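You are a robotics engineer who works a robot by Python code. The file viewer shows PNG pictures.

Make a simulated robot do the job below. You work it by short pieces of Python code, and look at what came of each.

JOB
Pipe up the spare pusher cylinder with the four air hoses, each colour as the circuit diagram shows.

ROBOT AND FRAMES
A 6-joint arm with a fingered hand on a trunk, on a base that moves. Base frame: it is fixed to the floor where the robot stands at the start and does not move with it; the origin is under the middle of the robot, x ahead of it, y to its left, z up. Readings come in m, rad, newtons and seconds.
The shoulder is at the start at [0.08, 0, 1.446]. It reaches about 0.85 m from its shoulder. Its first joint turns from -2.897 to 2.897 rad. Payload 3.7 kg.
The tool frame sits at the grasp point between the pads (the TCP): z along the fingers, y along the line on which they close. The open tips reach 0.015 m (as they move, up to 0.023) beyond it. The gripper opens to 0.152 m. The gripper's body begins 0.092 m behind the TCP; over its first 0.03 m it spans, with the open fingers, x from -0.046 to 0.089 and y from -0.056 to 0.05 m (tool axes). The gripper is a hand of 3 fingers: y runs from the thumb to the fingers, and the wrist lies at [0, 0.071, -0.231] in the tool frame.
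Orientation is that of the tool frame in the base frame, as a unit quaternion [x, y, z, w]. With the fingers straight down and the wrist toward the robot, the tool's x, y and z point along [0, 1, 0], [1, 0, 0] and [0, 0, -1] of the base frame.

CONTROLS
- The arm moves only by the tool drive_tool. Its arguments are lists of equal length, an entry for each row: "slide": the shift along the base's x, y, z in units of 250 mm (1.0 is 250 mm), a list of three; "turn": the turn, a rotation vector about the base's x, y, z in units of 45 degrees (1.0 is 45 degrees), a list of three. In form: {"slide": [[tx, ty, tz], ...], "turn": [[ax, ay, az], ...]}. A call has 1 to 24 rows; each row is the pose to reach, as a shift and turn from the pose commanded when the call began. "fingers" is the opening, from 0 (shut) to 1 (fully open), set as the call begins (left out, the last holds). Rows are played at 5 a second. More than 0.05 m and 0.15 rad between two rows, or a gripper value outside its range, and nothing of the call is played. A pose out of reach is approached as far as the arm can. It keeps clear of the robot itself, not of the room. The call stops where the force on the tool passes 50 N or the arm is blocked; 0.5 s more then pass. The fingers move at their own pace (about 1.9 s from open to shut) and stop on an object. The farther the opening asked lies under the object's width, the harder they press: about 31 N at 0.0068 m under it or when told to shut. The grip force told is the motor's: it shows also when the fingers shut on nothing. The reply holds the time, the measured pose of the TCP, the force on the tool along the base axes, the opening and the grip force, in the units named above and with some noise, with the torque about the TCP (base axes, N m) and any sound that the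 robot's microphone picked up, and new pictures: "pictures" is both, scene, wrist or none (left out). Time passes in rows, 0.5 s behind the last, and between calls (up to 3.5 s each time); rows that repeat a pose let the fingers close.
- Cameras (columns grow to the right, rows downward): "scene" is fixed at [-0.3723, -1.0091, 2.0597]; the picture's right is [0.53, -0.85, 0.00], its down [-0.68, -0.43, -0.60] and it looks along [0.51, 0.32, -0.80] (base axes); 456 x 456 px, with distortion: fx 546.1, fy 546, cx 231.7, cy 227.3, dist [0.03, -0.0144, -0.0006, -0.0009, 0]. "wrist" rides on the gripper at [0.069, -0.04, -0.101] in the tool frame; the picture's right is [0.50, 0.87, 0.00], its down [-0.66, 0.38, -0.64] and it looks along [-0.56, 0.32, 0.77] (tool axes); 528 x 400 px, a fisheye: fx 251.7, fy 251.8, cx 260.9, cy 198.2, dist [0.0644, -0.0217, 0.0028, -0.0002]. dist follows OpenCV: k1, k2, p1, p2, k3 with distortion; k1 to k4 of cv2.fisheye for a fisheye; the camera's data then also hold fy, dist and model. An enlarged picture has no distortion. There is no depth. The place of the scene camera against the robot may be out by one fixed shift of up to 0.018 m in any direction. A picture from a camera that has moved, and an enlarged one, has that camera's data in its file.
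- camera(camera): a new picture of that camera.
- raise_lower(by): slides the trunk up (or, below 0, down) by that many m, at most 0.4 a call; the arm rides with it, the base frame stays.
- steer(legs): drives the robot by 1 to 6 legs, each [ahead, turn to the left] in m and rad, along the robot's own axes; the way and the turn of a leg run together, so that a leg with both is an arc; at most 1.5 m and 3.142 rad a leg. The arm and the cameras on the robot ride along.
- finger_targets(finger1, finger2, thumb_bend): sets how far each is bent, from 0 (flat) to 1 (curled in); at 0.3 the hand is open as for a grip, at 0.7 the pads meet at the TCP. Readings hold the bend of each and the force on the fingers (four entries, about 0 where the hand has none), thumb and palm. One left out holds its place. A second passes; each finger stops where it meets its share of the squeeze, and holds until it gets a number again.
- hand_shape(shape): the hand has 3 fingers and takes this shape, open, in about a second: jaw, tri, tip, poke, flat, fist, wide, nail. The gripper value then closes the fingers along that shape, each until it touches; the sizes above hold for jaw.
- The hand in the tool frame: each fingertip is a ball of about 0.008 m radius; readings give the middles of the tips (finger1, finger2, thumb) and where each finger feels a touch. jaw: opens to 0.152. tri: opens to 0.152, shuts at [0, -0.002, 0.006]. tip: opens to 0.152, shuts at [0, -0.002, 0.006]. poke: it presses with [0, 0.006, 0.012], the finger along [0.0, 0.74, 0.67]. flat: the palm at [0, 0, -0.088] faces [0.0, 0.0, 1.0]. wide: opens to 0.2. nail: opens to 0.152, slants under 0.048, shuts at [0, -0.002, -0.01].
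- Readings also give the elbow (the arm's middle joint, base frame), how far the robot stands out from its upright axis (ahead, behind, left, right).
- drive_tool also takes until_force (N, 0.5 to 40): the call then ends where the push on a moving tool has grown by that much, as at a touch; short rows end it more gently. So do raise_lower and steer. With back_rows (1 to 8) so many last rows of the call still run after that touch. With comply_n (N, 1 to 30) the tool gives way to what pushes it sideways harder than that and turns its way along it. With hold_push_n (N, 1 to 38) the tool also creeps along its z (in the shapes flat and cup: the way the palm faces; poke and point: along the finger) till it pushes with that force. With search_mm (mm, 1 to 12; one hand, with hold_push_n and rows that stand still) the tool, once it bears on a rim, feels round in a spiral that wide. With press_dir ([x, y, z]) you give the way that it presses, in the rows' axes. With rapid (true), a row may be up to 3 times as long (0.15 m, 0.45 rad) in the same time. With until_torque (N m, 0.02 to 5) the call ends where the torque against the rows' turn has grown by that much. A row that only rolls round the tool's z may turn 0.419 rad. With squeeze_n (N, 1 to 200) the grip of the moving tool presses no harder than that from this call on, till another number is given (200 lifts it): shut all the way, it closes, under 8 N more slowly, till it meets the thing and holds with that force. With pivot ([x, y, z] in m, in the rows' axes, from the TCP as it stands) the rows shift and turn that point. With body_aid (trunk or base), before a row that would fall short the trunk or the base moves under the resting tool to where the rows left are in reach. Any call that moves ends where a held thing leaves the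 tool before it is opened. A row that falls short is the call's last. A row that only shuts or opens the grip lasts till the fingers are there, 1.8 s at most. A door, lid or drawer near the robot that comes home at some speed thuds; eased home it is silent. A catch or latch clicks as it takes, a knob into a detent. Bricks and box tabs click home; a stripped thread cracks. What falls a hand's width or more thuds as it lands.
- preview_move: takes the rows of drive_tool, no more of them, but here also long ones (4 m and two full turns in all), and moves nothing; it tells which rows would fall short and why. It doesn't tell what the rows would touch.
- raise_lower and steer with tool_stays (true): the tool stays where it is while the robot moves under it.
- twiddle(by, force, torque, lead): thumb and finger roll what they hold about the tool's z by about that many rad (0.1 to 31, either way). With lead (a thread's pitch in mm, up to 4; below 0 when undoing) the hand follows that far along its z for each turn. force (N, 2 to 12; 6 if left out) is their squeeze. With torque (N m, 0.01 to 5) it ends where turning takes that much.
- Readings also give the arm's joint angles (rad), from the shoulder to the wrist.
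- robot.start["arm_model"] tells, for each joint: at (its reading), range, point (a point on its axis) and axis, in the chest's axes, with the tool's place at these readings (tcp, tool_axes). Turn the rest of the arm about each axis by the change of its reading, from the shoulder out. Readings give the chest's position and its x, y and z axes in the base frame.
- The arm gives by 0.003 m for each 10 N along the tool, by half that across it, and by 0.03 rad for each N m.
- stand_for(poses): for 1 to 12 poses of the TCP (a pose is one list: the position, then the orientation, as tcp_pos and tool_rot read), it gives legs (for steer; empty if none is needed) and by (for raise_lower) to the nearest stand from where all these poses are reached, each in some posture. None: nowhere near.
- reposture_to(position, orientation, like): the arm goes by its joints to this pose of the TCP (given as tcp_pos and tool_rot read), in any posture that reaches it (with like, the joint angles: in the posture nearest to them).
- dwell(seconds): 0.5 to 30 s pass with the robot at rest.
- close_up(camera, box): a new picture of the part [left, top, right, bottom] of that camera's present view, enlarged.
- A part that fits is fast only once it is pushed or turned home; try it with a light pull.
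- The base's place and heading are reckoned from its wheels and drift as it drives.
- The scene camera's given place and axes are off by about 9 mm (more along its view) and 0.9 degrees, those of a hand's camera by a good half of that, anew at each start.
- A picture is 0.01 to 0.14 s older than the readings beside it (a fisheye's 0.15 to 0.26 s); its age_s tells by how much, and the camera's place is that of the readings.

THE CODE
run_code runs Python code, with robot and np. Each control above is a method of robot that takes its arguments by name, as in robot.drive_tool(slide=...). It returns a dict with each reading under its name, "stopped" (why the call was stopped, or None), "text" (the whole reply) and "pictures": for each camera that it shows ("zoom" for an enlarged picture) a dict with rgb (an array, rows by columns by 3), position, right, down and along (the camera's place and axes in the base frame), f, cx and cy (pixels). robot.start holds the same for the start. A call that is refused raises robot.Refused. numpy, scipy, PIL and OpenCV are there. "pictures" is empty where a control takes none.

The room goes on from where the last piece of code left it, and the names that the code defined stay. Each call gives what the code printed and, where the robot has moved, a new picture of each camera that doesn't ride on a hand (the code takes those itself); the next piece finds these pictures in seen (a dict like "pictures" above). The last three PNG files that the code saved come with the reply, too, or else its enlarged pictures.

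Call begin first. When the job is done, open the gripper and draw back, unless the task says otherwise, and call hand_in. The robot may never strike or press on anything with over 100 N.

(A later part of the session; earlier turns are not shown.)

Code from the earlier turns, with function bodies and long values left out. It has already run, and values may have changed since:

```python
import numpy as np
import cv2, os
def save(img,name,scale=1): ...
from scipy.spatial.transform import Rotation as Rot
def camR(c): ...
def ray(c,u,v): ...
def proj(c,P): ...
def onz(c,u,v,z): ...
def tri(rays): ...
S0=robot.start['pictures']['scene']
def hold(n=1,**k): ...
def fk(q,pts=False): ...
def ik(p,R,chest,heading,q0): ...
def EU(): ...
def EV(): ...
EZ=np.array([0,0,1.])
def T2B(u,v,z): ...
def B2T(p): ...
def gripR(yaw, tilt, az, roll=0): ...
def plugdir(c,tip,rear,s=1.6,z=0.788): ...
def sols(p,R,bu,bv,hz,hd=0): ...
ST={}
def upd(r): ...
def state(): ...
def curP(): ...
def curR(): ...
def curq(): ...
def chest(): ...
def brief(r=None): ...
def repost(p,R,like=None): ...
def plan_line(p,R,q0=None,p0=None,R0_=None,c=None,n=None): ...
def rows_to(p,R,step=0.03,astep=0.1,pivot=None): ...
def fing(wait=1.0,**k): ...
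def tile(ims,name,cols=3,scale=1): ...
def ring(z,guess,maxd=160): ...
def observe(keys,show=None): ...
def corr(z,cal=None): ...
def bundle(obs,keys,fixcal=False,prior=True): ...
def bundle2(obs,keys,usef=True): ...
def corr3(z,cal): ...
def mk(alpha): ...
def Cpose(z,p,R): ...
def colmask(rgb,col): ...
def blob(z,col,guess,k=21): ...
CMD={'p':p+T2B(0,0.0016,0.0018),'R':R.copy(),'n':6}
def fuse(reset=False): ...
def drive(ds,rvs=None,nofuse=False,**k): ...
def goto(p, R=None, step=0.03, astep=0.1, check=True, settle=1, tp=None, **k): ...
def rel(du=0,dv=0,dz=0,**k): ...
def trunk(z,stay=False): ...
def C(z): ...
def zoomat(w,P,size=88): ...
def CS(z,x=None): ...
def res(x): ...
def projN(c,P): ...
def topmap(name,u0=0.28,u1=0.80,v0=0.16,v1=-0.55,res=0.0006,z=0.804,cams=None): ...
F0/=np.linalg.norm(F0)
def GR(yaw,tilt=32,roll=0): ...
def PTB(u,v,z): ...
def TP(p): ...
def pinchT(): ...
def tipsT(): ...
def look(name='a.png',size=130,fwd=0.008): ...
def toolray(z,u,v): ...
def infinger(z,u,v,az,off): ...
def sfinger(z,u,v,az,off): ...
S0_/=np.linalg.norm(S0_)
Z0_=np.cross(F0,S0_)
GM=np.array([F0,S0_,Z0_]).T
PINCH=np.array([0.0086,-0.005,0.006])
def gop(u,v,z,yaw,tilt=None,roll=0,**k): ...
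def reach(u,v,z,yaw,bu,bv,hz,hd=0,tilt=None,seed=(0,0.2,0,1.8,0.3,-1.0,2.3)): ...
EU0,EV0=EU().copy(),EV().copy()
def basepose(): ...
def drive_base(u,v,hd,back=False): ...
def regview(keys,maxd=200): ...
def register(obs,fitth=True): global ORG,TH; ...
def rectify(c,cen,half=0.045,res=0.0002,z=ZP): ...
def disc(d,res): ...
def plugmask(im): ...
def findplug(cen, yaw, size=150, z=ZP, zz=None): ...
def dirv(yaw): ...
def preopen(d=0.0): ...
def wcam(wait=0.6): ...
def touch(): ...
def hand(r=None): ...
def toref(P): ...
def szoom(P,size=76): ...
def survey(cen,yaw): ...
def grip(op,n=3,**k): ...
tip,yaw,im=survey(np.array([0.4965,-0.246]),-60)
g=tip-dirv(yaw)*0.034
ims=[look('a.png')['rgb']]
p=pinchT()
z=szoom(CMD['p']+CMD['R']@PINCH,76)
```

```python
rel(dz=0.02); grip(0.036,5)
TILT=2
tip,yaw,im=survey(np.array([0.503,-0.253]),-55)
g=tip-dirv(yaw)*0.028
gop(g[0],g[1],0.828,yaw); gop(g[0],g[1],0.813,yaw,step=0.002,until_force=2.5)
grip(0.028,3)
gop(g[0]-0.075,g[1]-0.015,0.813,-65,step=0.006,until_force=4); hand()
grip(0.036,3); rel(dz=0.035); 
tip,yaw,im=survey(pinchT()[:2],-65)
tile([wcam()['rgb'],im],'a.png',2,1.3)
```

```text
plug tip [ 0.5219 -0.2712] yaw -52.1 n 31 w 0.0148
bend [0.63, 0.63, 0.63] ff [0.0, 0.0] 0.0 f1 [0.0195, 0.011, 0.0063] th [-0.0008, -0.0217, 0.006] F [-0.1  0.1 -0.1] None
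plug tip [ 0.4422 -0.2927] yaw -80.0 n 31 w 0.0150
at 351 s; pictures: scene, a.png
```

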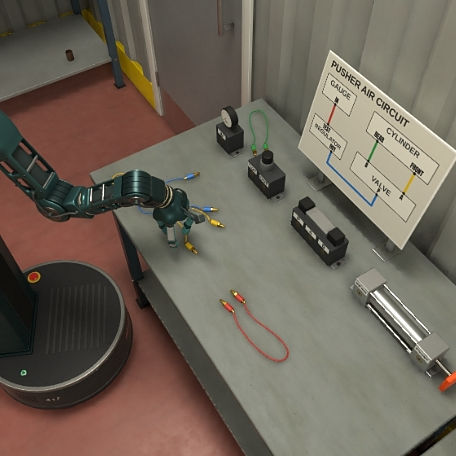

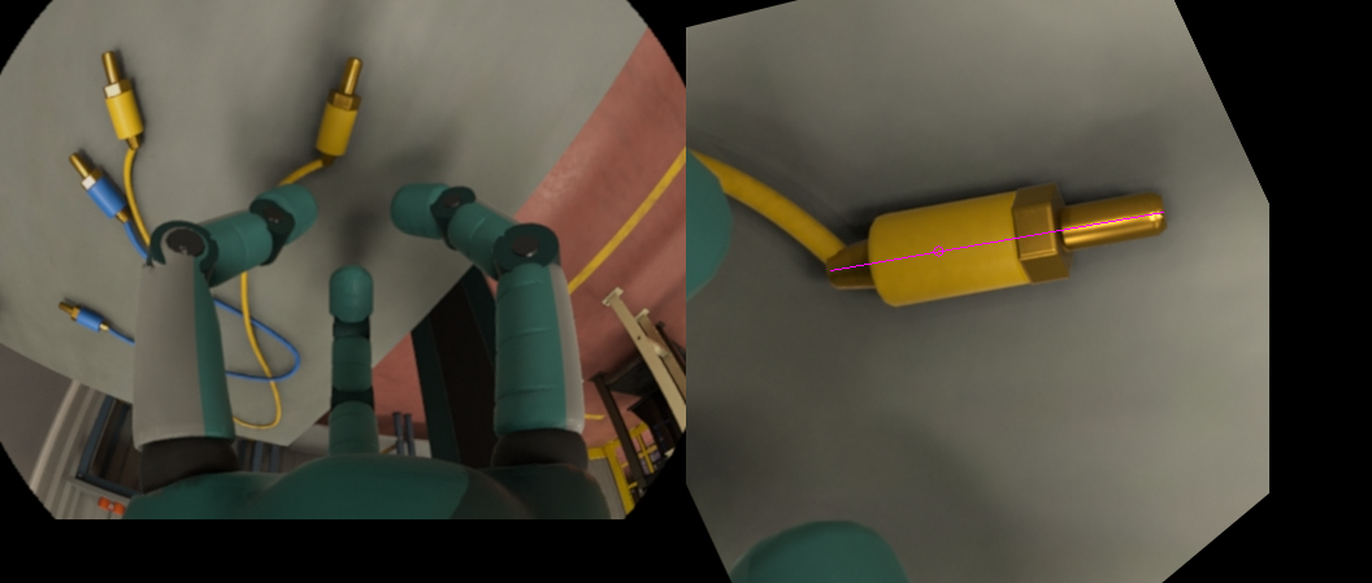

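```python
def topmap(name,u0=0.28,u1=0.80,v0=0.16,v1=-0.55,res=0.0006,z=0.804):
    us=np.arange(u1,u0,-res); vs=np.arange(v0,v1,-res); V,U=np.meshgrid(vs,us)
    P=U[...,None]*EU0+V[...,None]*EV0+z*EZ
    out=np.zeros(P.shape[:2]+(3,),np.uint8)
    X,Y=projN(CS(S0),P); x0,x1,y0,y1=max(0,X.min()),min(456,X.max()),max(0,Y.min()),min(456,Y.max())
    nx=int(np.ceil((x1-x0)/120)); ny=int(np.ceil((y1-y0)/120))
    for i in range(nx):
        for j in range(ny):
            a=x0+(x1-x0)*i/nx; b=y0+(y1-y0)*j/ny; box=[max(0,a-4),max(0,b-4),min(456,a+(x1-x0)/nx+4),min(456,b+(y1-y0)/ny+4)]
            if not ((X>box[0])&(X<box[2])&(Y>box[1])&(Y<box[3])).any(): continue
            c=CS(robot.close_up(camera='scene',box=[float(t) for t in box])['pictures']['zoom'])
            X2,Y2=projN(c,P); H,W=c['rgb'].shape[:2]; m=(X2>=0)&(X2<W-1)&(Y2>=0)&(Y2<H-1)
            im=cv2.remap(c['rgb'],X2,Y2,cv2.INTER_LINEAR); out[m]=im[m]
    for u in np.arange(np.ceil(u0/0.05)*0.05,u1,0.05):
        y=int((u1-u)/res); cv2.putText(out,f'{u:.2f}',(2,y+4),0,0.45,(255,255,255),1)
        for v in np.arange(np.ceil(v1/0.05)*0.05,v0,0.05):
            x=int((v0-v)/res); cv2.circle(out,(x,y),1,(255,255,255),-1)
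    for v in np.arange(np.ceil(v1/0.05)*0.05,v0,0.05):
        x=int((v0-v)/res); cv2.putText(out,f'{v:.2f}',(x-18,out.shape[0]-6),0,0.45,(255,255,255),1)
    save(out,name)
TILT=25
gop(0.45,-0.2,0.9,-60); gop(0.58,0.12,0.97,0,35); state()
topmap('a.png',0.30,0.75,0.16,-0.42,0.0005)
gop(0.60,-0.09,0.92,-15,40)
o,ims=regview(['IN','TEST','OUT']); register(o)
```

```text
registered [-0.0071  0.0025 -0.004 ] res [('IN', 0.3), ('TEST', 0.2), ('OUT', 0.5)] base [  0.017   0.083 -25.802]
at 358 s; pictures: scene, a.png
```

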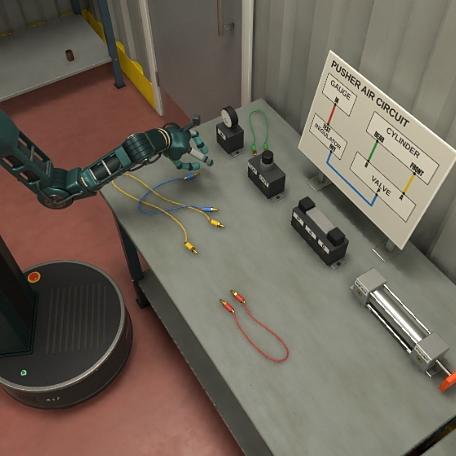

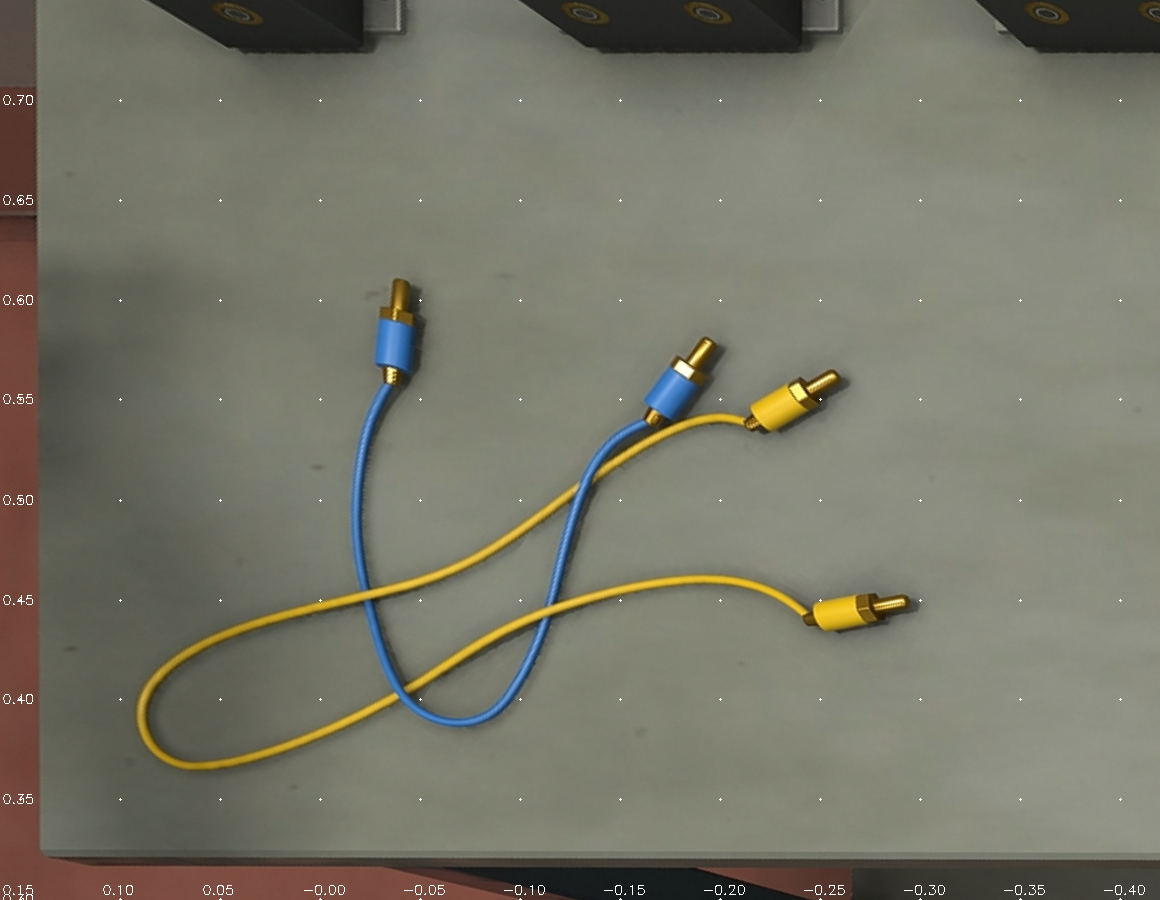

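```python
gop(0.50,-0.2,0.9,-60,10)
upd(robot.hand_shape(shape='nail')); grip(0.03,10); print(ST['bend'],ST['fingertips'])
z=look('a.png',280); NZ=z
fing(finger2=0.845,wait=1.0); print(ST['bend'],ST['fingertips'],ST['shape'])
fing(finger1=0.66,wait=1.0); print(ST['bend'],ST['fingertips'])
fing(thumb_bend=0.66,wait=1.0); print(ST['bend'],ST['fingertips'])
for sh in ['tri','poke','wide']:
    upd(robot.hand_shape(shape=sh)); state(); print(sh,ST['bend'],ST['fingertips'])
    grip(0.02,10); print('  ',ST['bend'],ST['fingertips'])
```

```text
[0.68, 0.68, 0.54] [[0.0197, 0.0118, -0.0098], [-0.0202, 0.0112, -0.01], [0.0004, -0.0229, -0.0098]]
[0.68, 0.73, 0.54] [[0.0197, 0.0118, -0.0098], [-0.0081, 0.0032, -0.006], [0.0004, -0.0229, -0.0098]] fingers
[0.72, 0.84, 0.53] [[0.0086, 0.0049, -0.003], [0.012, -0.0073, -0.0165], [0.0004, -0.0229, -0.0098]]
[0.66, 0.84, 0.67] [[0.0132, 0.0088, 0.0065], [0.012, -0.0073, -0.0165], [0.0005, -0.0086, -0.0018]]
tri [0.3, 0.3, 0.3] [[0.0725, 0.0425, 0.0059], [-0.0728, 0.0424, 0.0061], [-0.0008, -0.0839, 0.0068]]
   [0.65, 0.65, 0.65] [[0.016, 0.0093, 0.0064], [-0.0141, 0.0087, 0.0054], [-0.0004, -0.0182, 0.0066]]
poke [0.78, 0.78, 0.89] [[0.017, 0.0104, -0.0338], [-0.0163, 0.0106, -0.0335], [-0.0011, -0.0005, 0.0054]]
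   [0.78, 0.78, 0.89] [[0.017, 0.0104, -0.0338], [-0.0163, 0.0106, -0.0335], [-0.0011, -0.0005, 0.0054]]
wide [0.09, 0.09, 0.03] [[0.0938, 0.0539, -0.0088], [-0.0943, 0.0541, -0.0091], [0.0006, -0.1091, -0.011]]
   [0.63, 0.63, 0.63] [[0.019, 0.0117, 0.0057], [-0.0182, 0.0105, 0.0069], [-0.0003, -0.0206, 0.0057]]
at 395 s; pictures: scene, a.png
```

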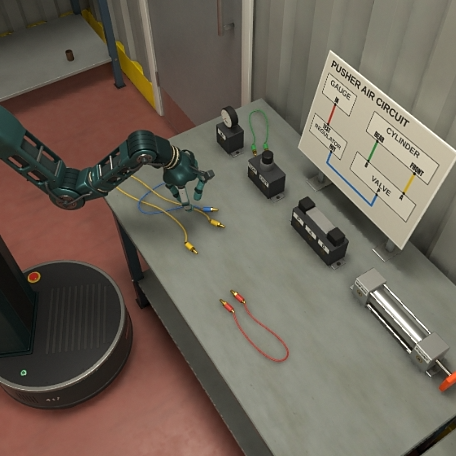

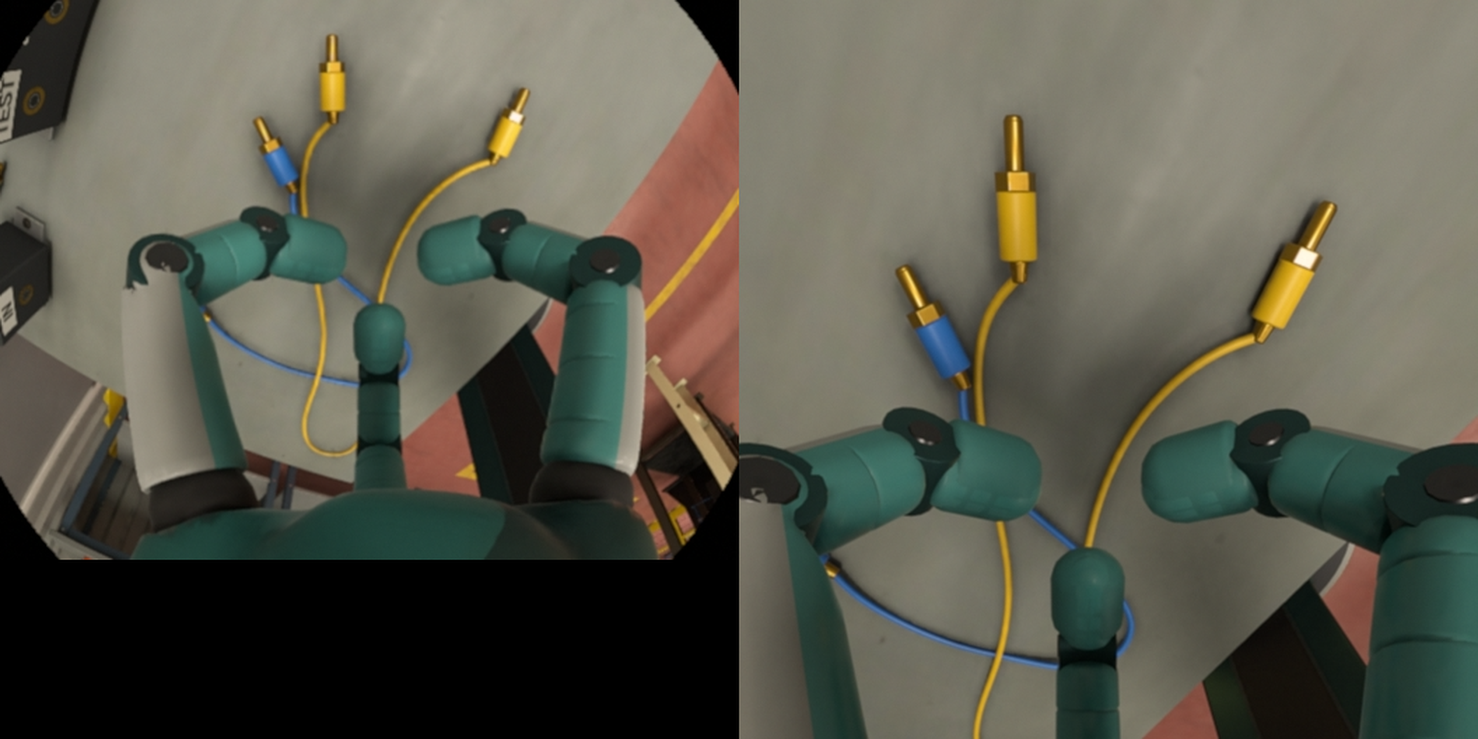

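```python
upd(robot.hand_shape(shape='nail')); grip(0.034,10)
PJ=np.array([0.0072,-0.0042,0.006]); PN=np.array([0.0072,-0.0042,-0.010]); PINCH=PN; TILT=0
tip,yaw,im=survey(np.array([0.444,-0.268]),-80)
g=tip-dirv(yaw)*0.035
gop(g[0],g[1],0.828,yaw); gop(g[0],g[1],0.806,yaw,step=0.0015,until_force=2.0); state(); hand(); print(pinchT(),ST['fingertips'][1]); brief()
ims=[im,look('a.png')['rgb']]
drive([[0,0,0]]*6,fingers=0.0,squeeze_n=5,hold_push_n=3); hand(); print(ST['fingertips'][1],ST['opening'],ST['gripper_force'],pinchT())
ims.append(look('a.png')['rgb']); hand()
tile(ims,'a.png',3,1.0)
```

```text
plug tip [ 0.4512 -0.2955] yaw -79.6 n 31 w 0.0149
STOPPED stopped in row 16: the force on the tool changed by as much as was asked; the commanded pose now lies on the row's line, as far along as the tool got
bend [0.67, 0.67, 0.53] ff [0.1, 0.0] 0.5 f1 [0.0207, 0.0124, -0.0105] th [-0.0002, -0.0251, -0.0105] F [-0.3 -0.1  0.8] touch: [-, -, [0.0002, -0.0254, -0.0019]]
[ 0.4446 -0.2622  0.8086] [-0.0219, 0.0131, -0.0099]
t 406.6 tcpT [ 0.45   -0.2675  0.7986] F [-0.3, 0.04, 0.8] q [0.333, 0.333, 0.0, 1.632, 0.286, -1.326, 2.726] stop None chestz 1.2707
   >> touch: [-, -, [0.0002, -0.0254, -0.0019]]
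bend [0.74, 0.77, 0.58] ff [0.0, 0.1] 1.4 f1 [0.011, 0.0058, -0.0116] th [0.0001, -0.0149, -0.011] F [-0.1  0.7  2.2] touch: [-, -, [-0.0007, -0.0152, -0.0033]]
[-0.0022, 0.0011, -0.011] 0.0092 4.7 [ 0.4451 -0.2606  0.8059]
bend [0.74, 0.77, 0.58] ff [0.1, 2.2] 1.4 f1 [0.011, 0.0058, -0.0116] th [0.0001, -0.0149, -0.011] F [0.4 0.4 2.7] touch: [-, [0.0003, 0.0039, -0.0077], [-0.0001, -0.0144, -0.0032]]
at 410 s; pictures: scene, a.png
```

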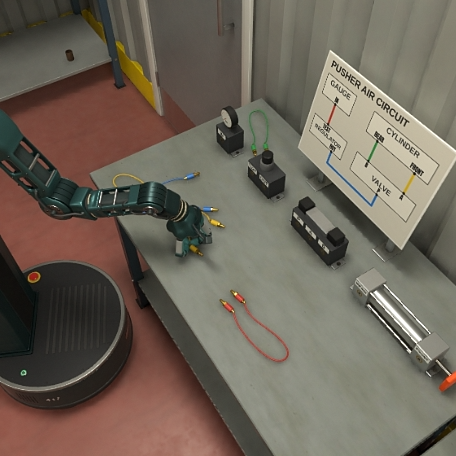

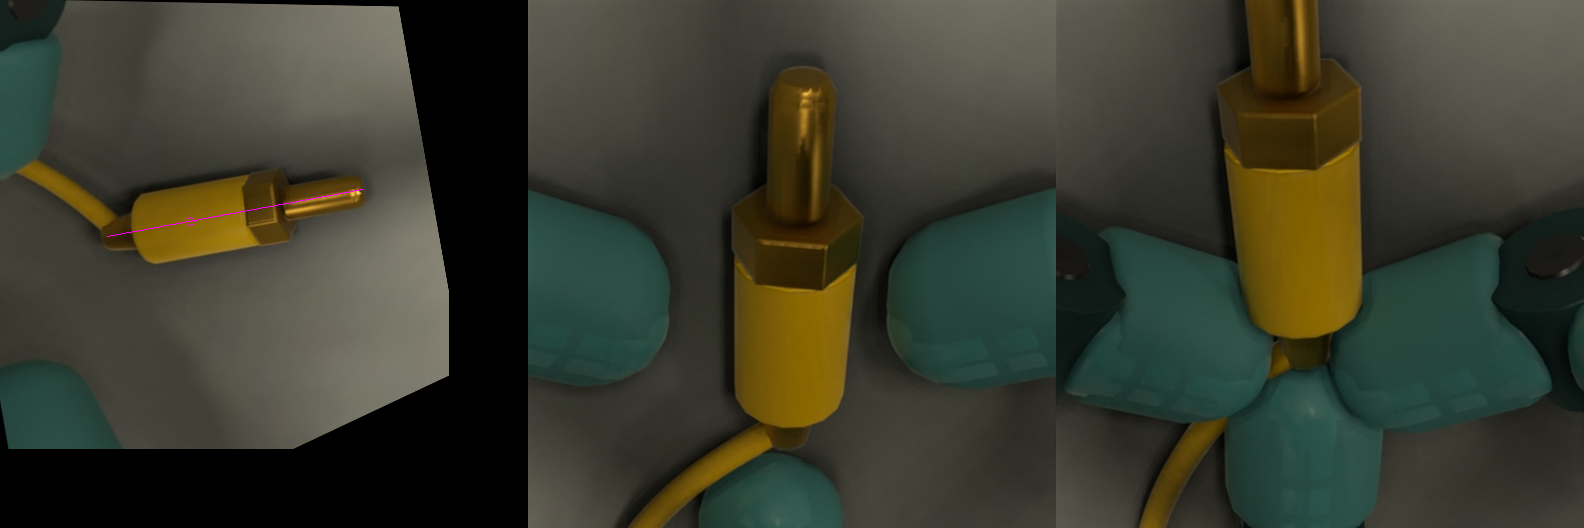

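```python
grip(0.034,4); rel(dz=0.09)
def setgrip(nm):
    global F0,S0_,Z0_,GM,PINCH,TILT,GRIP
    GRIP=nm; az={'A2':-30,'A4':-90,'A3':90,'A1':150}[nm]; F0=np.array([np.cos(np.radians(az)),np.sin(np.radians(az)),0]); Z0_=EZ.copy(); S0_=np.cross(Z0_,F0); GM=np.array([F0,S0_,Z0_]).T
    PINCH=F0*0.008*(1 if nm in('A2','A3') else -1)+EZ*0.006
upd(robot.hand_shape(shape='jaw')); fing(thumb_bend=1.0,wait=2.0); fing(finger1=0.6,finger2=0.6,wait=1.0); print(ST['fingertips'])
setgrip('A4'); TILT=30
bu,bv,hd=basepose()
for s in [(0,0.2,0,1.8,0.3,-1.0,2.8),(0,0.2,0,1.8,-0.5,-1.0,-2.6),(0,0.2,0,1.8,2.4,0.8,0.7)]:
    for hz in (1.27,1.35):
        print(hz,reach(0.447,-0.27,0.81,-80,bu,bv,hz,hd,seed=s),reach(0.447,-0.25,0.9,-80,bu,bv,hz,hd,seed=s))
```

```text
[[0.0445, 0.0261, 0.012], [-0.0429, 0.0251, 0.0115], [-0.0001, 0.023, -0.026]]
1.27 (array([ 0.46, -0.05,  0.  ,  1.81,  0.28, -0.41,  3.  ]), np.float64(0.1293), np.float64(0.927)) (array([ 0.41, -0.01,  0.  ,  2.16,  0.14, -0.82,  3.  ]), np.float64(0.1431), np.float64(0.929))
1.35 (array([ 0.42, -0.02,  0.  ,  1.45,  0.37, -0.07,  3.  ]), np.float64(0.1189), np.float64(1.008)) (array([ 0.44, -0.1 ,  0.  ,  1.89,  0.29, -0.43,  3.  ]), np.float64(0.1351), np.float64(1.007))
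1.27 (array([-0.02,  0.19,  0.  ,  1.67, -1.02, -1.15, -2.09]), np.float64(0.0), np.float64(0.942)) (array([-0.08,  0.25,  0.  ,  1.94, -0.96, -1.37, -2.36]), np.float64(0.0), np.float64(0.949))
1.35 (array([-0.02,  0.19,  0.  ,  1.37, -1.16, -1.01, -1.79]), np.float64(0.0), np.float64(1.021)) (array([-0.08,  0.17,  0.  ,  1.73, -1.03, -1.21, -2.11]), np.float64(0.0), np.float64(1.02))
1.27 (array([0.03, 0.12, 0.  , 1.71, 2.15, 0.96, 1.06]), np.float64(0.0275), np.float64(0.935)) (array([0.02, 0.05, 0.  , 2.  , 2.24, 0.96, 0.87]), np.float64(0.0596), np.float64(0.931))
1.35 (array([-0.01,  0.17,  0.  ,  1.39,  1.99,  0.96,  1.35]), np.float64(0.0068), np.float64(1.02)) (array([-0.  ,  0.07,  0.  ,  1.78,  2.15,  0.96,  1.06]), np.float64(0.0367), np.float64(1.012))
at 420 s; pictures: scene
```

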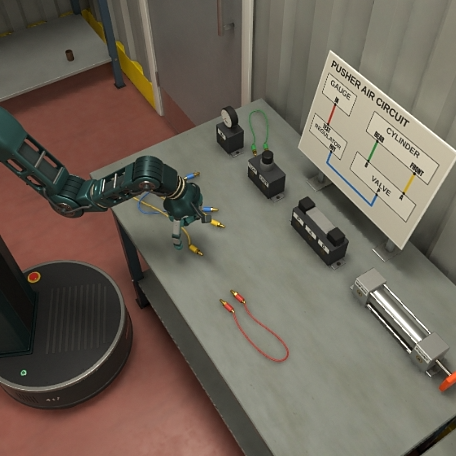

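```python
upd(robot.dwell(seconds=2)); print(ST['bend'],ST['fingertips'])
def repo(u,v,z,yaw,seed,tilt=None,roll=0):
    R=GR(yaw,TILT if tilt is None else tilt,roll); p=PTB(u,v,z)-R@PINCH; c,h=chest(); q,e=ik(p,R,c,h,seed); assert e<1e-3,(q,e)
    # show how low the hand would get on a straight way in joint space
    q0=curq(); Rz=Rot.from_euler('z',h).as_matrix(); path=np.array([TP(c+Rz@fk(q0+(q-q0)*s)[0]) for s in np.linspace(0,1,21)])
    print('joint path u',path[:,0].min().round(3),path[:,0].max().round(3),'v',path[:,1].min().round(3),path[:,1].max().round(3),'zmin',path[:,2].min().round(3))
    repost(p,R,q); CMD['p']=p; CMD['R']=R; CMD['n']=3; fuse(); brief()
rel(dz=0.07)
repo(0.46,-0.25,0.97,-80,(-0.08,0.25,0,1.94,-0.96,-1.37,-2.36))
tip,yaw,im=survey(np.array([0.447,-0.282]),-80)
tile([wcam()['rgb'],im],'a.png',2,1.3)
```

```text
[0.58, 0.58, 1.0] [[0.0262, 0.0149, 0.0071], [-0.0268, 0.0147, 0.0068], [0.0001, 0.0283, -0.0373]]
joint path u 0.433 0.577 v -0.374 -0.247 zmin 0.957
t 429.5 tcpT [ 0.468  -0.2672  0.9803] F [-0.03, -0.01, -0.21] q [-0.077, 0.393, 0.0, 2.032, -0.932, -1.508, -2.548] stop None chestz 1.2707
plug tip [ 0.4618 -0.3117] yaw -73.0 n 31 w 0.0165
at 432 s; pictures: scene, a.png
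```

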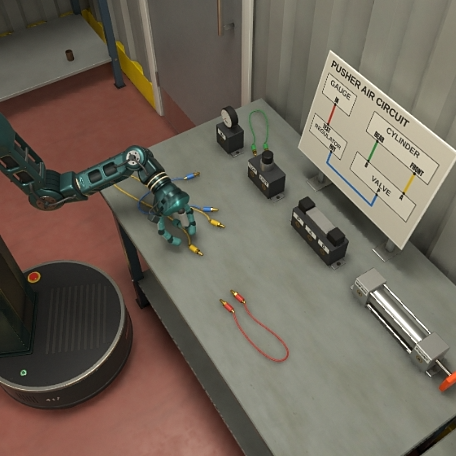

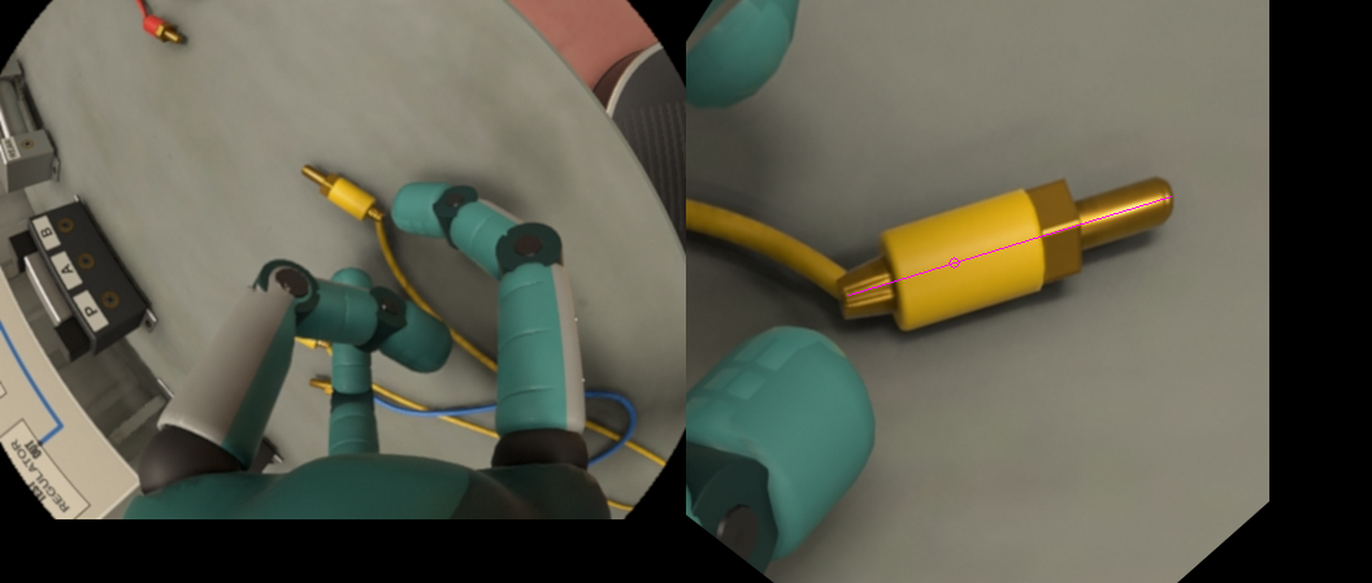

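```python
def hand(r=None):
    r=r or ST; t=np.array(r['fingertips']); loc=lambda p:np.round((np.array(p)-PINCH)@GM*1000,1)
    print('bend',r['bend'],'ff',r['finger forces'][:2],r['finger forces'][4],'f1',loc(t[0]),'f2',loc(t[1]),'F',B2T(np.array(r.get('mean force',r['ft_force']))).round(1),touch())
def pair(b,wait=0.5): return fing(finger1=b,finger2=b,wait=wait)
pair(0.61)
g=tip-dirv(yaw)*0.033
gop(g[0],g[1],0.826,yaw); gop(g[0],g[1],0.8135,yaw,step=0.002,until_force=2.0); pair(0.635); hand()
r=rel(dz=-0.008,step=0.0006,until_force=1.2); state(); hand(); print(pinchT())
rel(dz=0.0005,nofuse=True); state(); hand()
ims=[look('a.png')['rgb']]
for b in [0.65,0.665]:
    pair(b,0); hand(); state(); hand()
    ims.append(look('a.png')['rgb']); hand()
    if max(ST['finger forces'])>2.5: break
tile(ims,'a.png',3)
```

```text
bend [0.63, 0.63, 1.0] ff [0.0, 0.1] 0.0 f1 [-2.9 18.8 -0.3] f2 [ -2.9 -19.1  -0.2] F [ 0.3  0.1 -0.1] None
STOPPED stopped in row 6: the force on the tool changed by as much as was asked; the commanded pose now lies on the row's line, as far along as the tool got
bend [0.63, 0.63, 0.99] ff [0.1, 0.0] 0.0 f1 [-2.9 18.8 -0.3] f2 [ -2.9 -19.1  -0.2] F [-0.  -0.1  0.4] None
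[ 0.4532 -0.2801  0.8104]
bend [0.63, 0.63, 1.0] ff [0.2, 0.0] 0.0 f1 [-2.9 18.8 -0.3] f2 [ -2.9 -19.1  -0.2] F [-0.   0.4 -0.6] None
bend [0.65, 0.65, 0.99] ff [0.2, 0.0] 0.0 f1 [-1.1 15.7  0.2] f2 [ -0.3 -16.1   0.1] F [-0.1 -0.   0.4] None
bend [0.65, 0.65, 1.0] ff [0.1, 0.0] 0.0 f1 [-1.1 15.7  0.2] f2 [ -0.3 -16.1   0.1] F [-0.  -0.   0.3] None
bend [0.65, 0.65, 1.0] ff [0.1, 0.0] 0.0 f1 [-1.1 15.7  0.2] f2 [ -0.3 -16.1   0.1] F [-0.   0.1 -0.1] None
bend [0.66, 0.66, 1.0] ff [1.4, 1.7] 0.0 f1 [-0.2 13.1  0.1] f2 [  0.4 -13.5  -0.2] F [ 0.1  0.1 -0. ] touch: [[0.0069, 0.009, 0.0078], [-0.007, 0.0091, 0.0084], -]
bend [0.66, 0.66, 0.99] ff [0.9, 1.0] 0.0 f1 [ 0.  14.8 -0.6] f2 [  0.4 -13.3   0.5] F [-0.   0.2  0.2] touch: [[0.0079, 0.0089, 0.0078], [-0.0059, 0.009, 0.0082], -]
bend [0.66, 0.65, 1.0] ff [0.5, 0.4] 0.0 f1 [ 0.3 13.2 -0.5] f2 [ -1.4 -14.3  -0.1] F [-0.   0.2  0. ] touch: [[0.0066, 0.0085, 0.0078], [-0.0082, 0.009, 0.0078], -]
at 447 s; pictures: scene, a.png
```

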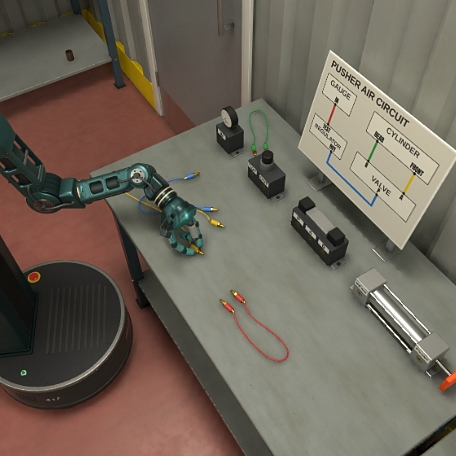

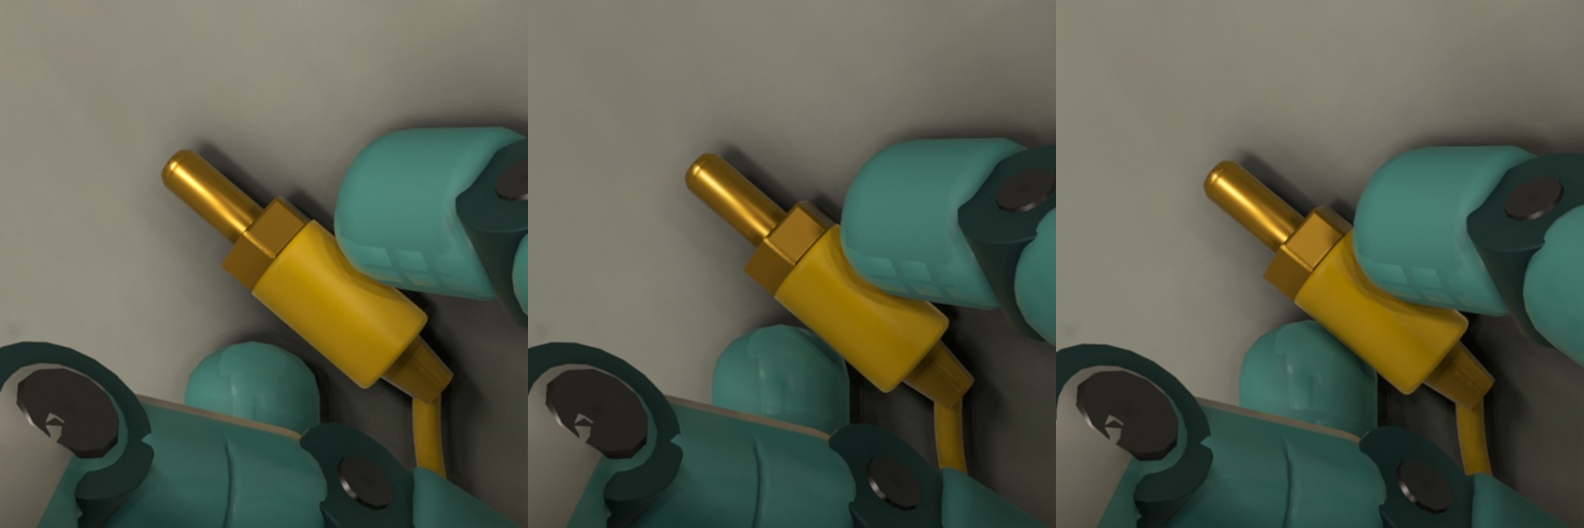

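```python
pair(0.638); hand()
for i in range(8):
    rel(dz=-0.0008,nofuse=True); state(); hand(); print(pinchT())
    if touch(): break
ims=[look('a.png')['rgb']]
```

```text
bend [0.63, 0.63, 1.0] ff [0.1, 0.2] 0.1 f1 [-3.1 18.3 -0.4] f2 [ -1.8 -18.3   0.2] F [-0.2 -0.   0.6] None
bend [0.63, 0.63, 1.0] ff [0.1, 0.3] 0.1 f1 [-3.1 18.3 -0.4] f2 [ -1.8 -18.3   0.2] F [-0.6 -0.2  0.1] None
[ 0.4532 -0.2801  0.8101]
bend [0.63, 0.63, 1.0] ff [1.0, 1.5] 0.1 f1 [-3.7 18.3  0.2] f2 [ -3.  -19.2   0.2] F [-0.3 -0.4  2. ] touch: [[0.015, 0.0144, 0.0158], [-0.0141, 0.0147, 0.0148], -]
[ 0.4532 -0.2801  0.8093]
at 452 s; pictures: scene, a.png
```

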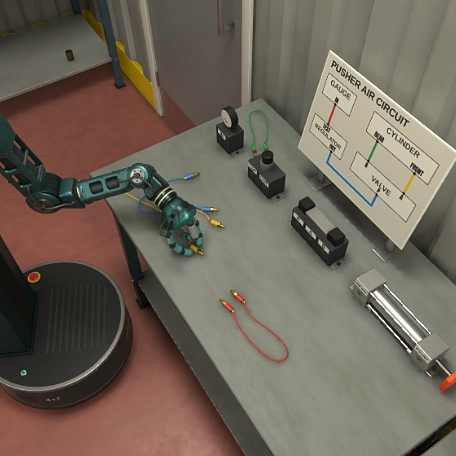

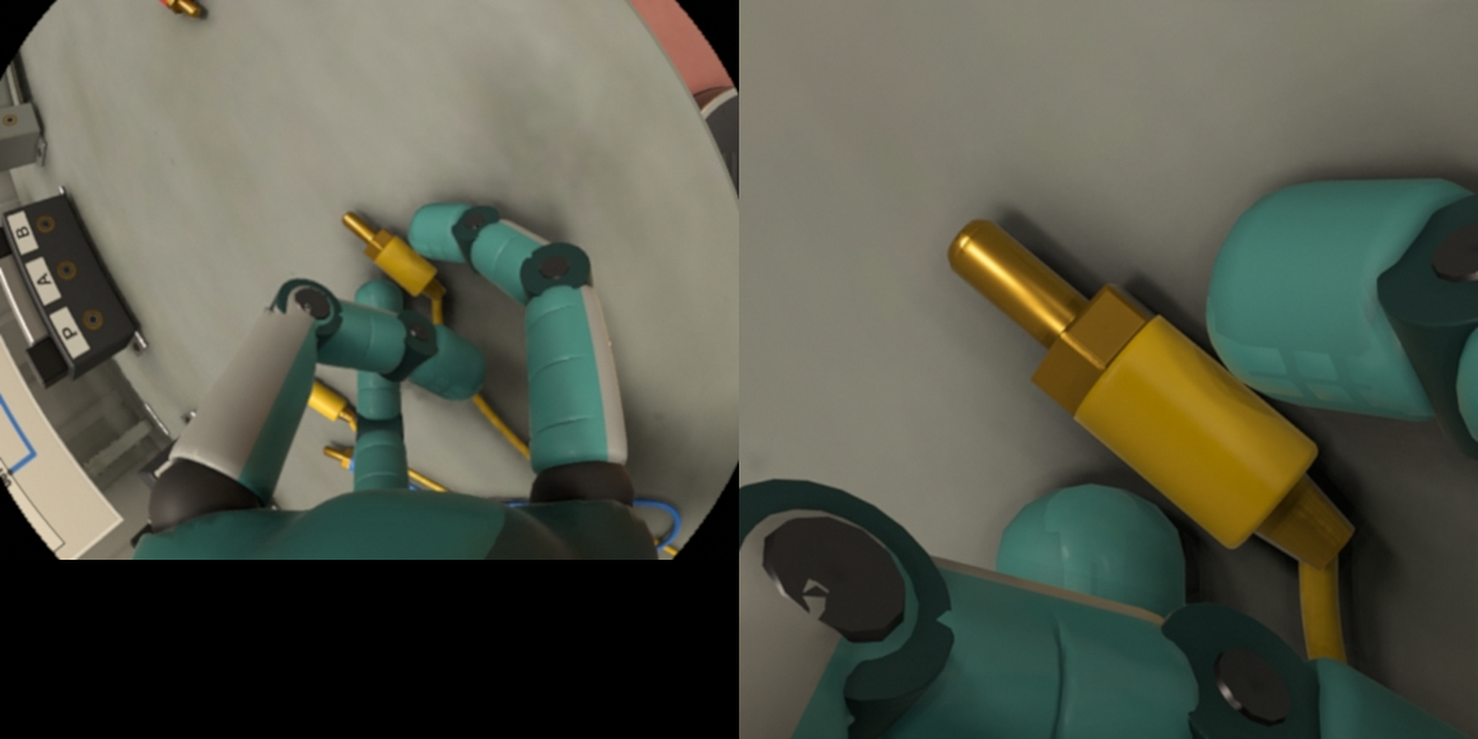

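```python
ims=[]
for b in [0.665,0.68,0.70]:
    pair(b,0); hand(); state(); hand()
    ims.append(look('a.png')['rgb']); hand()
    if max(ST['finger forces'])<0.3: break
tile(ims,'a.png',3)
```

```text
bend [0.66, 0.66, 1.0] ff [0.5, 0.5] 0.1 f1 [ 0.3 14.5 -0.2] f2 [ -1.5 -15.1  -0.2] F [0.2 0.1 0.9] touch: [[0.0064, 0.0089, 0.0064], [-0.0066, 0.0094, 0.0082], -]
bend [0.66, 0.66, 0.99] ff [1.2, 1.6] 0.0 f1 [ 0.5 14.1  0.9] f2 [  0.2 -14.1   1.3] F [-0.2  0.2  0.4] touch: [[0.0065, 0.0091, 0.0082], [-0.0086, 0.0106, 0.0099], -]
bend [0.66, 0.66, 1.0] ff [1.2, 1.5] 0.0 f1 [-0.4 13.2  0. ] f2 [  0.2 -14.1   1.3] F [-0.1  0.2  0.6] touch: [[0.0068, 0.0083, 0.0084], [-0.0069, 0.0091, 0.0077], -]
bend [0.65, 0.66, 0.99] ff [2.3, 2.6] 0.1 f1 [-0.9 14.3  1.3] f2 [  0.5 -12.5   2.8] F [0.3 0.5 1.2] touch: [[0.0079, 0.0103, 0.012], [-0.0077, 0.0092, 0.0116], -]
bend [0.65, 0.66, 1.0] ff [2.6, 2.9] 0.0 f1 [-0.9 14.3  1.3] f2 [  0.5 -12.5   2.8] F [-0.1  0.1  2.3] touch: [[0.0078, 0.0104, 0.0107], [-0.0083, 0.0108, 0.0109], -]
bend [0.65, 0.66, 1.0] ff [2.4, 2.9] 0.0 f1 [-0.9 14.3  1.3] f2 [  0.5 -13.    1. ] F [0.2 0.2 2.4] touch: [[0.0081, 0.0094, 0.0106], [-0.0077, 0.0098, 0.0128], -]
bend [0.66, 0.65, 1.0] ff [1.0, 1.1] 0.0 f1 [-0.9 14.3  1.3] f2 [  0.6 -13.9   1.4] F [ 0.2 -0.   2.5] touch: [[0.008, 0.0097, 0.0106], [-0.008, 0.0103, 0.0112], -]
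bend [0.66, 0.66, 0.99] ff [0.9, 0.8] 0.0 f1 [-0.9 13.9 -0.7] f2 [ -0.  -14.    0.5] F [ 0.1 -0.4  0.8] touch: [[0.0086, 0.0107, 0.01], [-0.008, 0.0103, 0.0092], -]
bend [0.66, 0.65, 1.0] ff [0.6, 0.6] 0.0 f1 [-0.9 13.9 -0.7] f2 [ -0.4 -14.7  -1. ] F [-0.1 -0.3  0.3] touch: [[0.0079, 0.0094, 0.0083], [-0.0073, 0.0099, 0.0099], -]
at 459 s; pictures: scene, a.png
```

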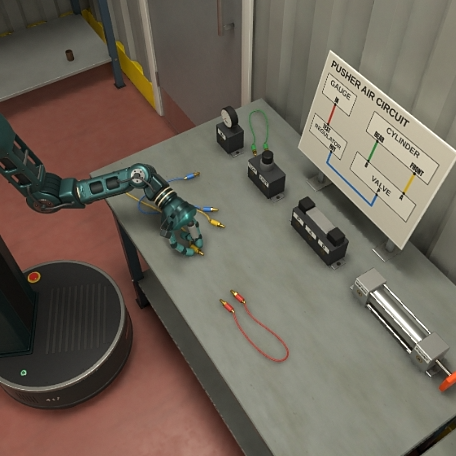

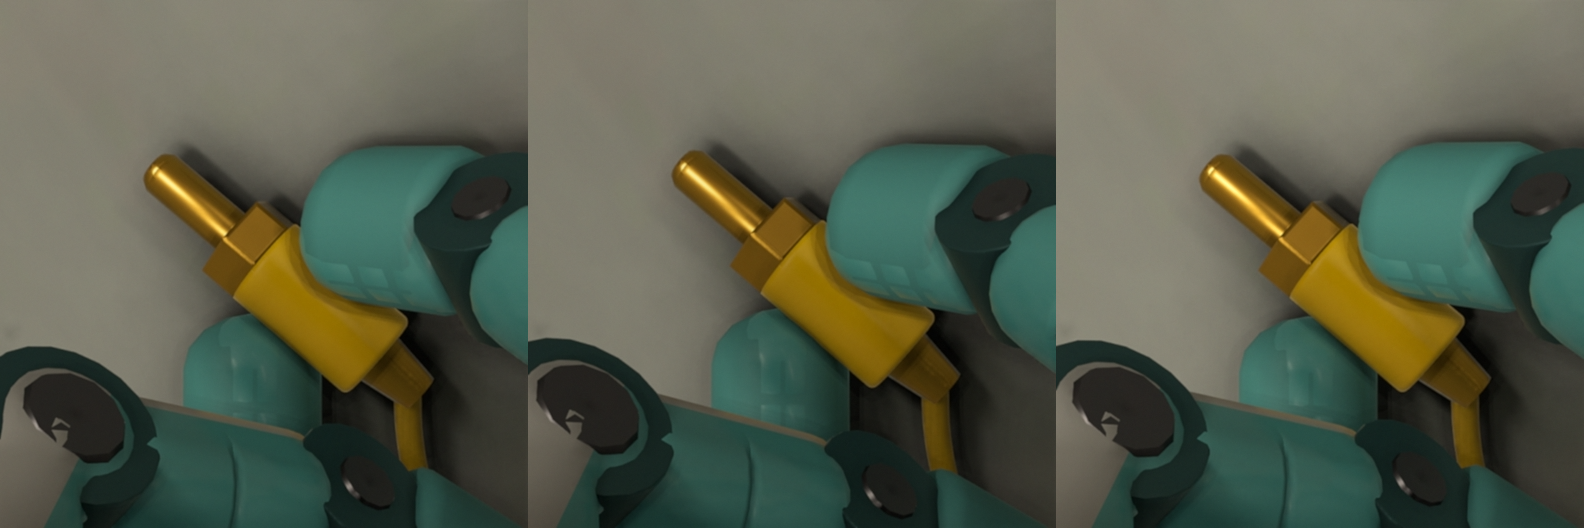

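```python
drive([[0,0,0]]*2,nofuse=True,squeeze_n=16); hand(); print(ST['shape'],ST['gripper_force'])
pair(0.715,0); hand(); state(); hand(); print(ST['gripper_force'])
ims=[look('a.png')['rgb']]
for i in range(3):
    r=rel(dz=0.004,step=0.002,nofuse=True); hand(); ims.append(look('a.png')['rgb']); hand()
    if r['stopped']: break
tile(ims,'a.png',2)
z=szoom(CMD['p']+CMD['R']@PINCH,44); save(z['rgb'],'b.png',1.6)
```

```text
bend [0.65, 0.65, 1.0] ff [0.4, 0.1] 0.1 f1 [-1.  14.9 -0.7] f2 [ -0.6 -15.8   0.1] F [-0.1 -0.1  0.5] touch: [[0.0092, 0.0112, 0.012], -, -]
fingers 0.3
bend [0.65, 0.65, 0.99] ff [6.6, 5.3] 0.1 f1 [ 0.8 12.   3.5] f2 [ -0.  -12.6   3.2] F [-0.3  1.   2.4] touch: [[0.0068, 0.0088, 0.0116], [-0.0067, 0.0088, 0.0112], -]
bend [0.65, 0.65, 1.0] ff [6.5, 5.3] 0.0 f1 [ 0.8 12.   3.5] f2 [ -0.  -12.6   3.2] F [-0.5  1.7  4. ] touch: [[0.0068, 0.0086, 0.0119], [-0.0067, 0.0088, 0.0107], -]
6.5
bend [0.65, 0.65, 1.0] ff [3.5, 3.6] 0.1 f1 [ 0.8 12.   3.5] f2 [ -0.  -12.6   3.2] F [-0.5  1.6  4.2] touch: [[0.0065, 0.0079, 0.0117], [-0.0072, 0.0087, 0.011], -]
bend [0.65, 0.65, 1.0] ff [3.5, 3.6] 0.1 f1 [ 0.8 12.   3.5] f2 [ -0.  -12.6   3.2] F [-0.4  0.4 -0.1] touch: [[0.0068, 0.0085, 0.0109], [-0.0063, 0.0092, 0.0112], -]
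bend [0.65, 0.65, 1.0] ff [3.4, 3.6] 0.1 f1 [ 0.8 12.   3.5] f2 [ -0.  -12.6   3.2] F [-0.4  0.4 -0.1] touch: [[0.0076, 0.0089, 0.0105], [-0.0074, 0.0091, 0.0106], -]
bend [0.65, 0.65, 1.0] ff [3.5, 3.6] 0.0 f1 [ 0.8 12.   3.5] f2 [ -0.  -12.6   3.2] F [ 0.1 -0.1 -0.5] touch: [[0.0069, 0.009, 0.0112], [-0.0067, 0.0085, 0.0101], -]
bend [0.65, 0.65, 0.99] ff [3.5, 3.6] 0.1 f1 [ 0.8 12.   3.5] f2 [ -0.  -12.6   3.2] F [ 0.1 -0.1 -0.5] touch: [[0.0065, 0.0095, 0.0111], [-0.0067, 0.0085, 0.0112], -]
bend [0.65, 0.65, 1.0] ff [3.5, 3.6] 0.0 f1 [ 0.8 12.   3.5] f2 [ -0.  -12.6   3.2] F [ 0.1 -0.2 -0. ] touch: [[0.0065, 0.0091, 0.0115], [-0.0078, 0.0083, 0.0111], -]
at 466 s; pictures: scene, a.png, b.png
```

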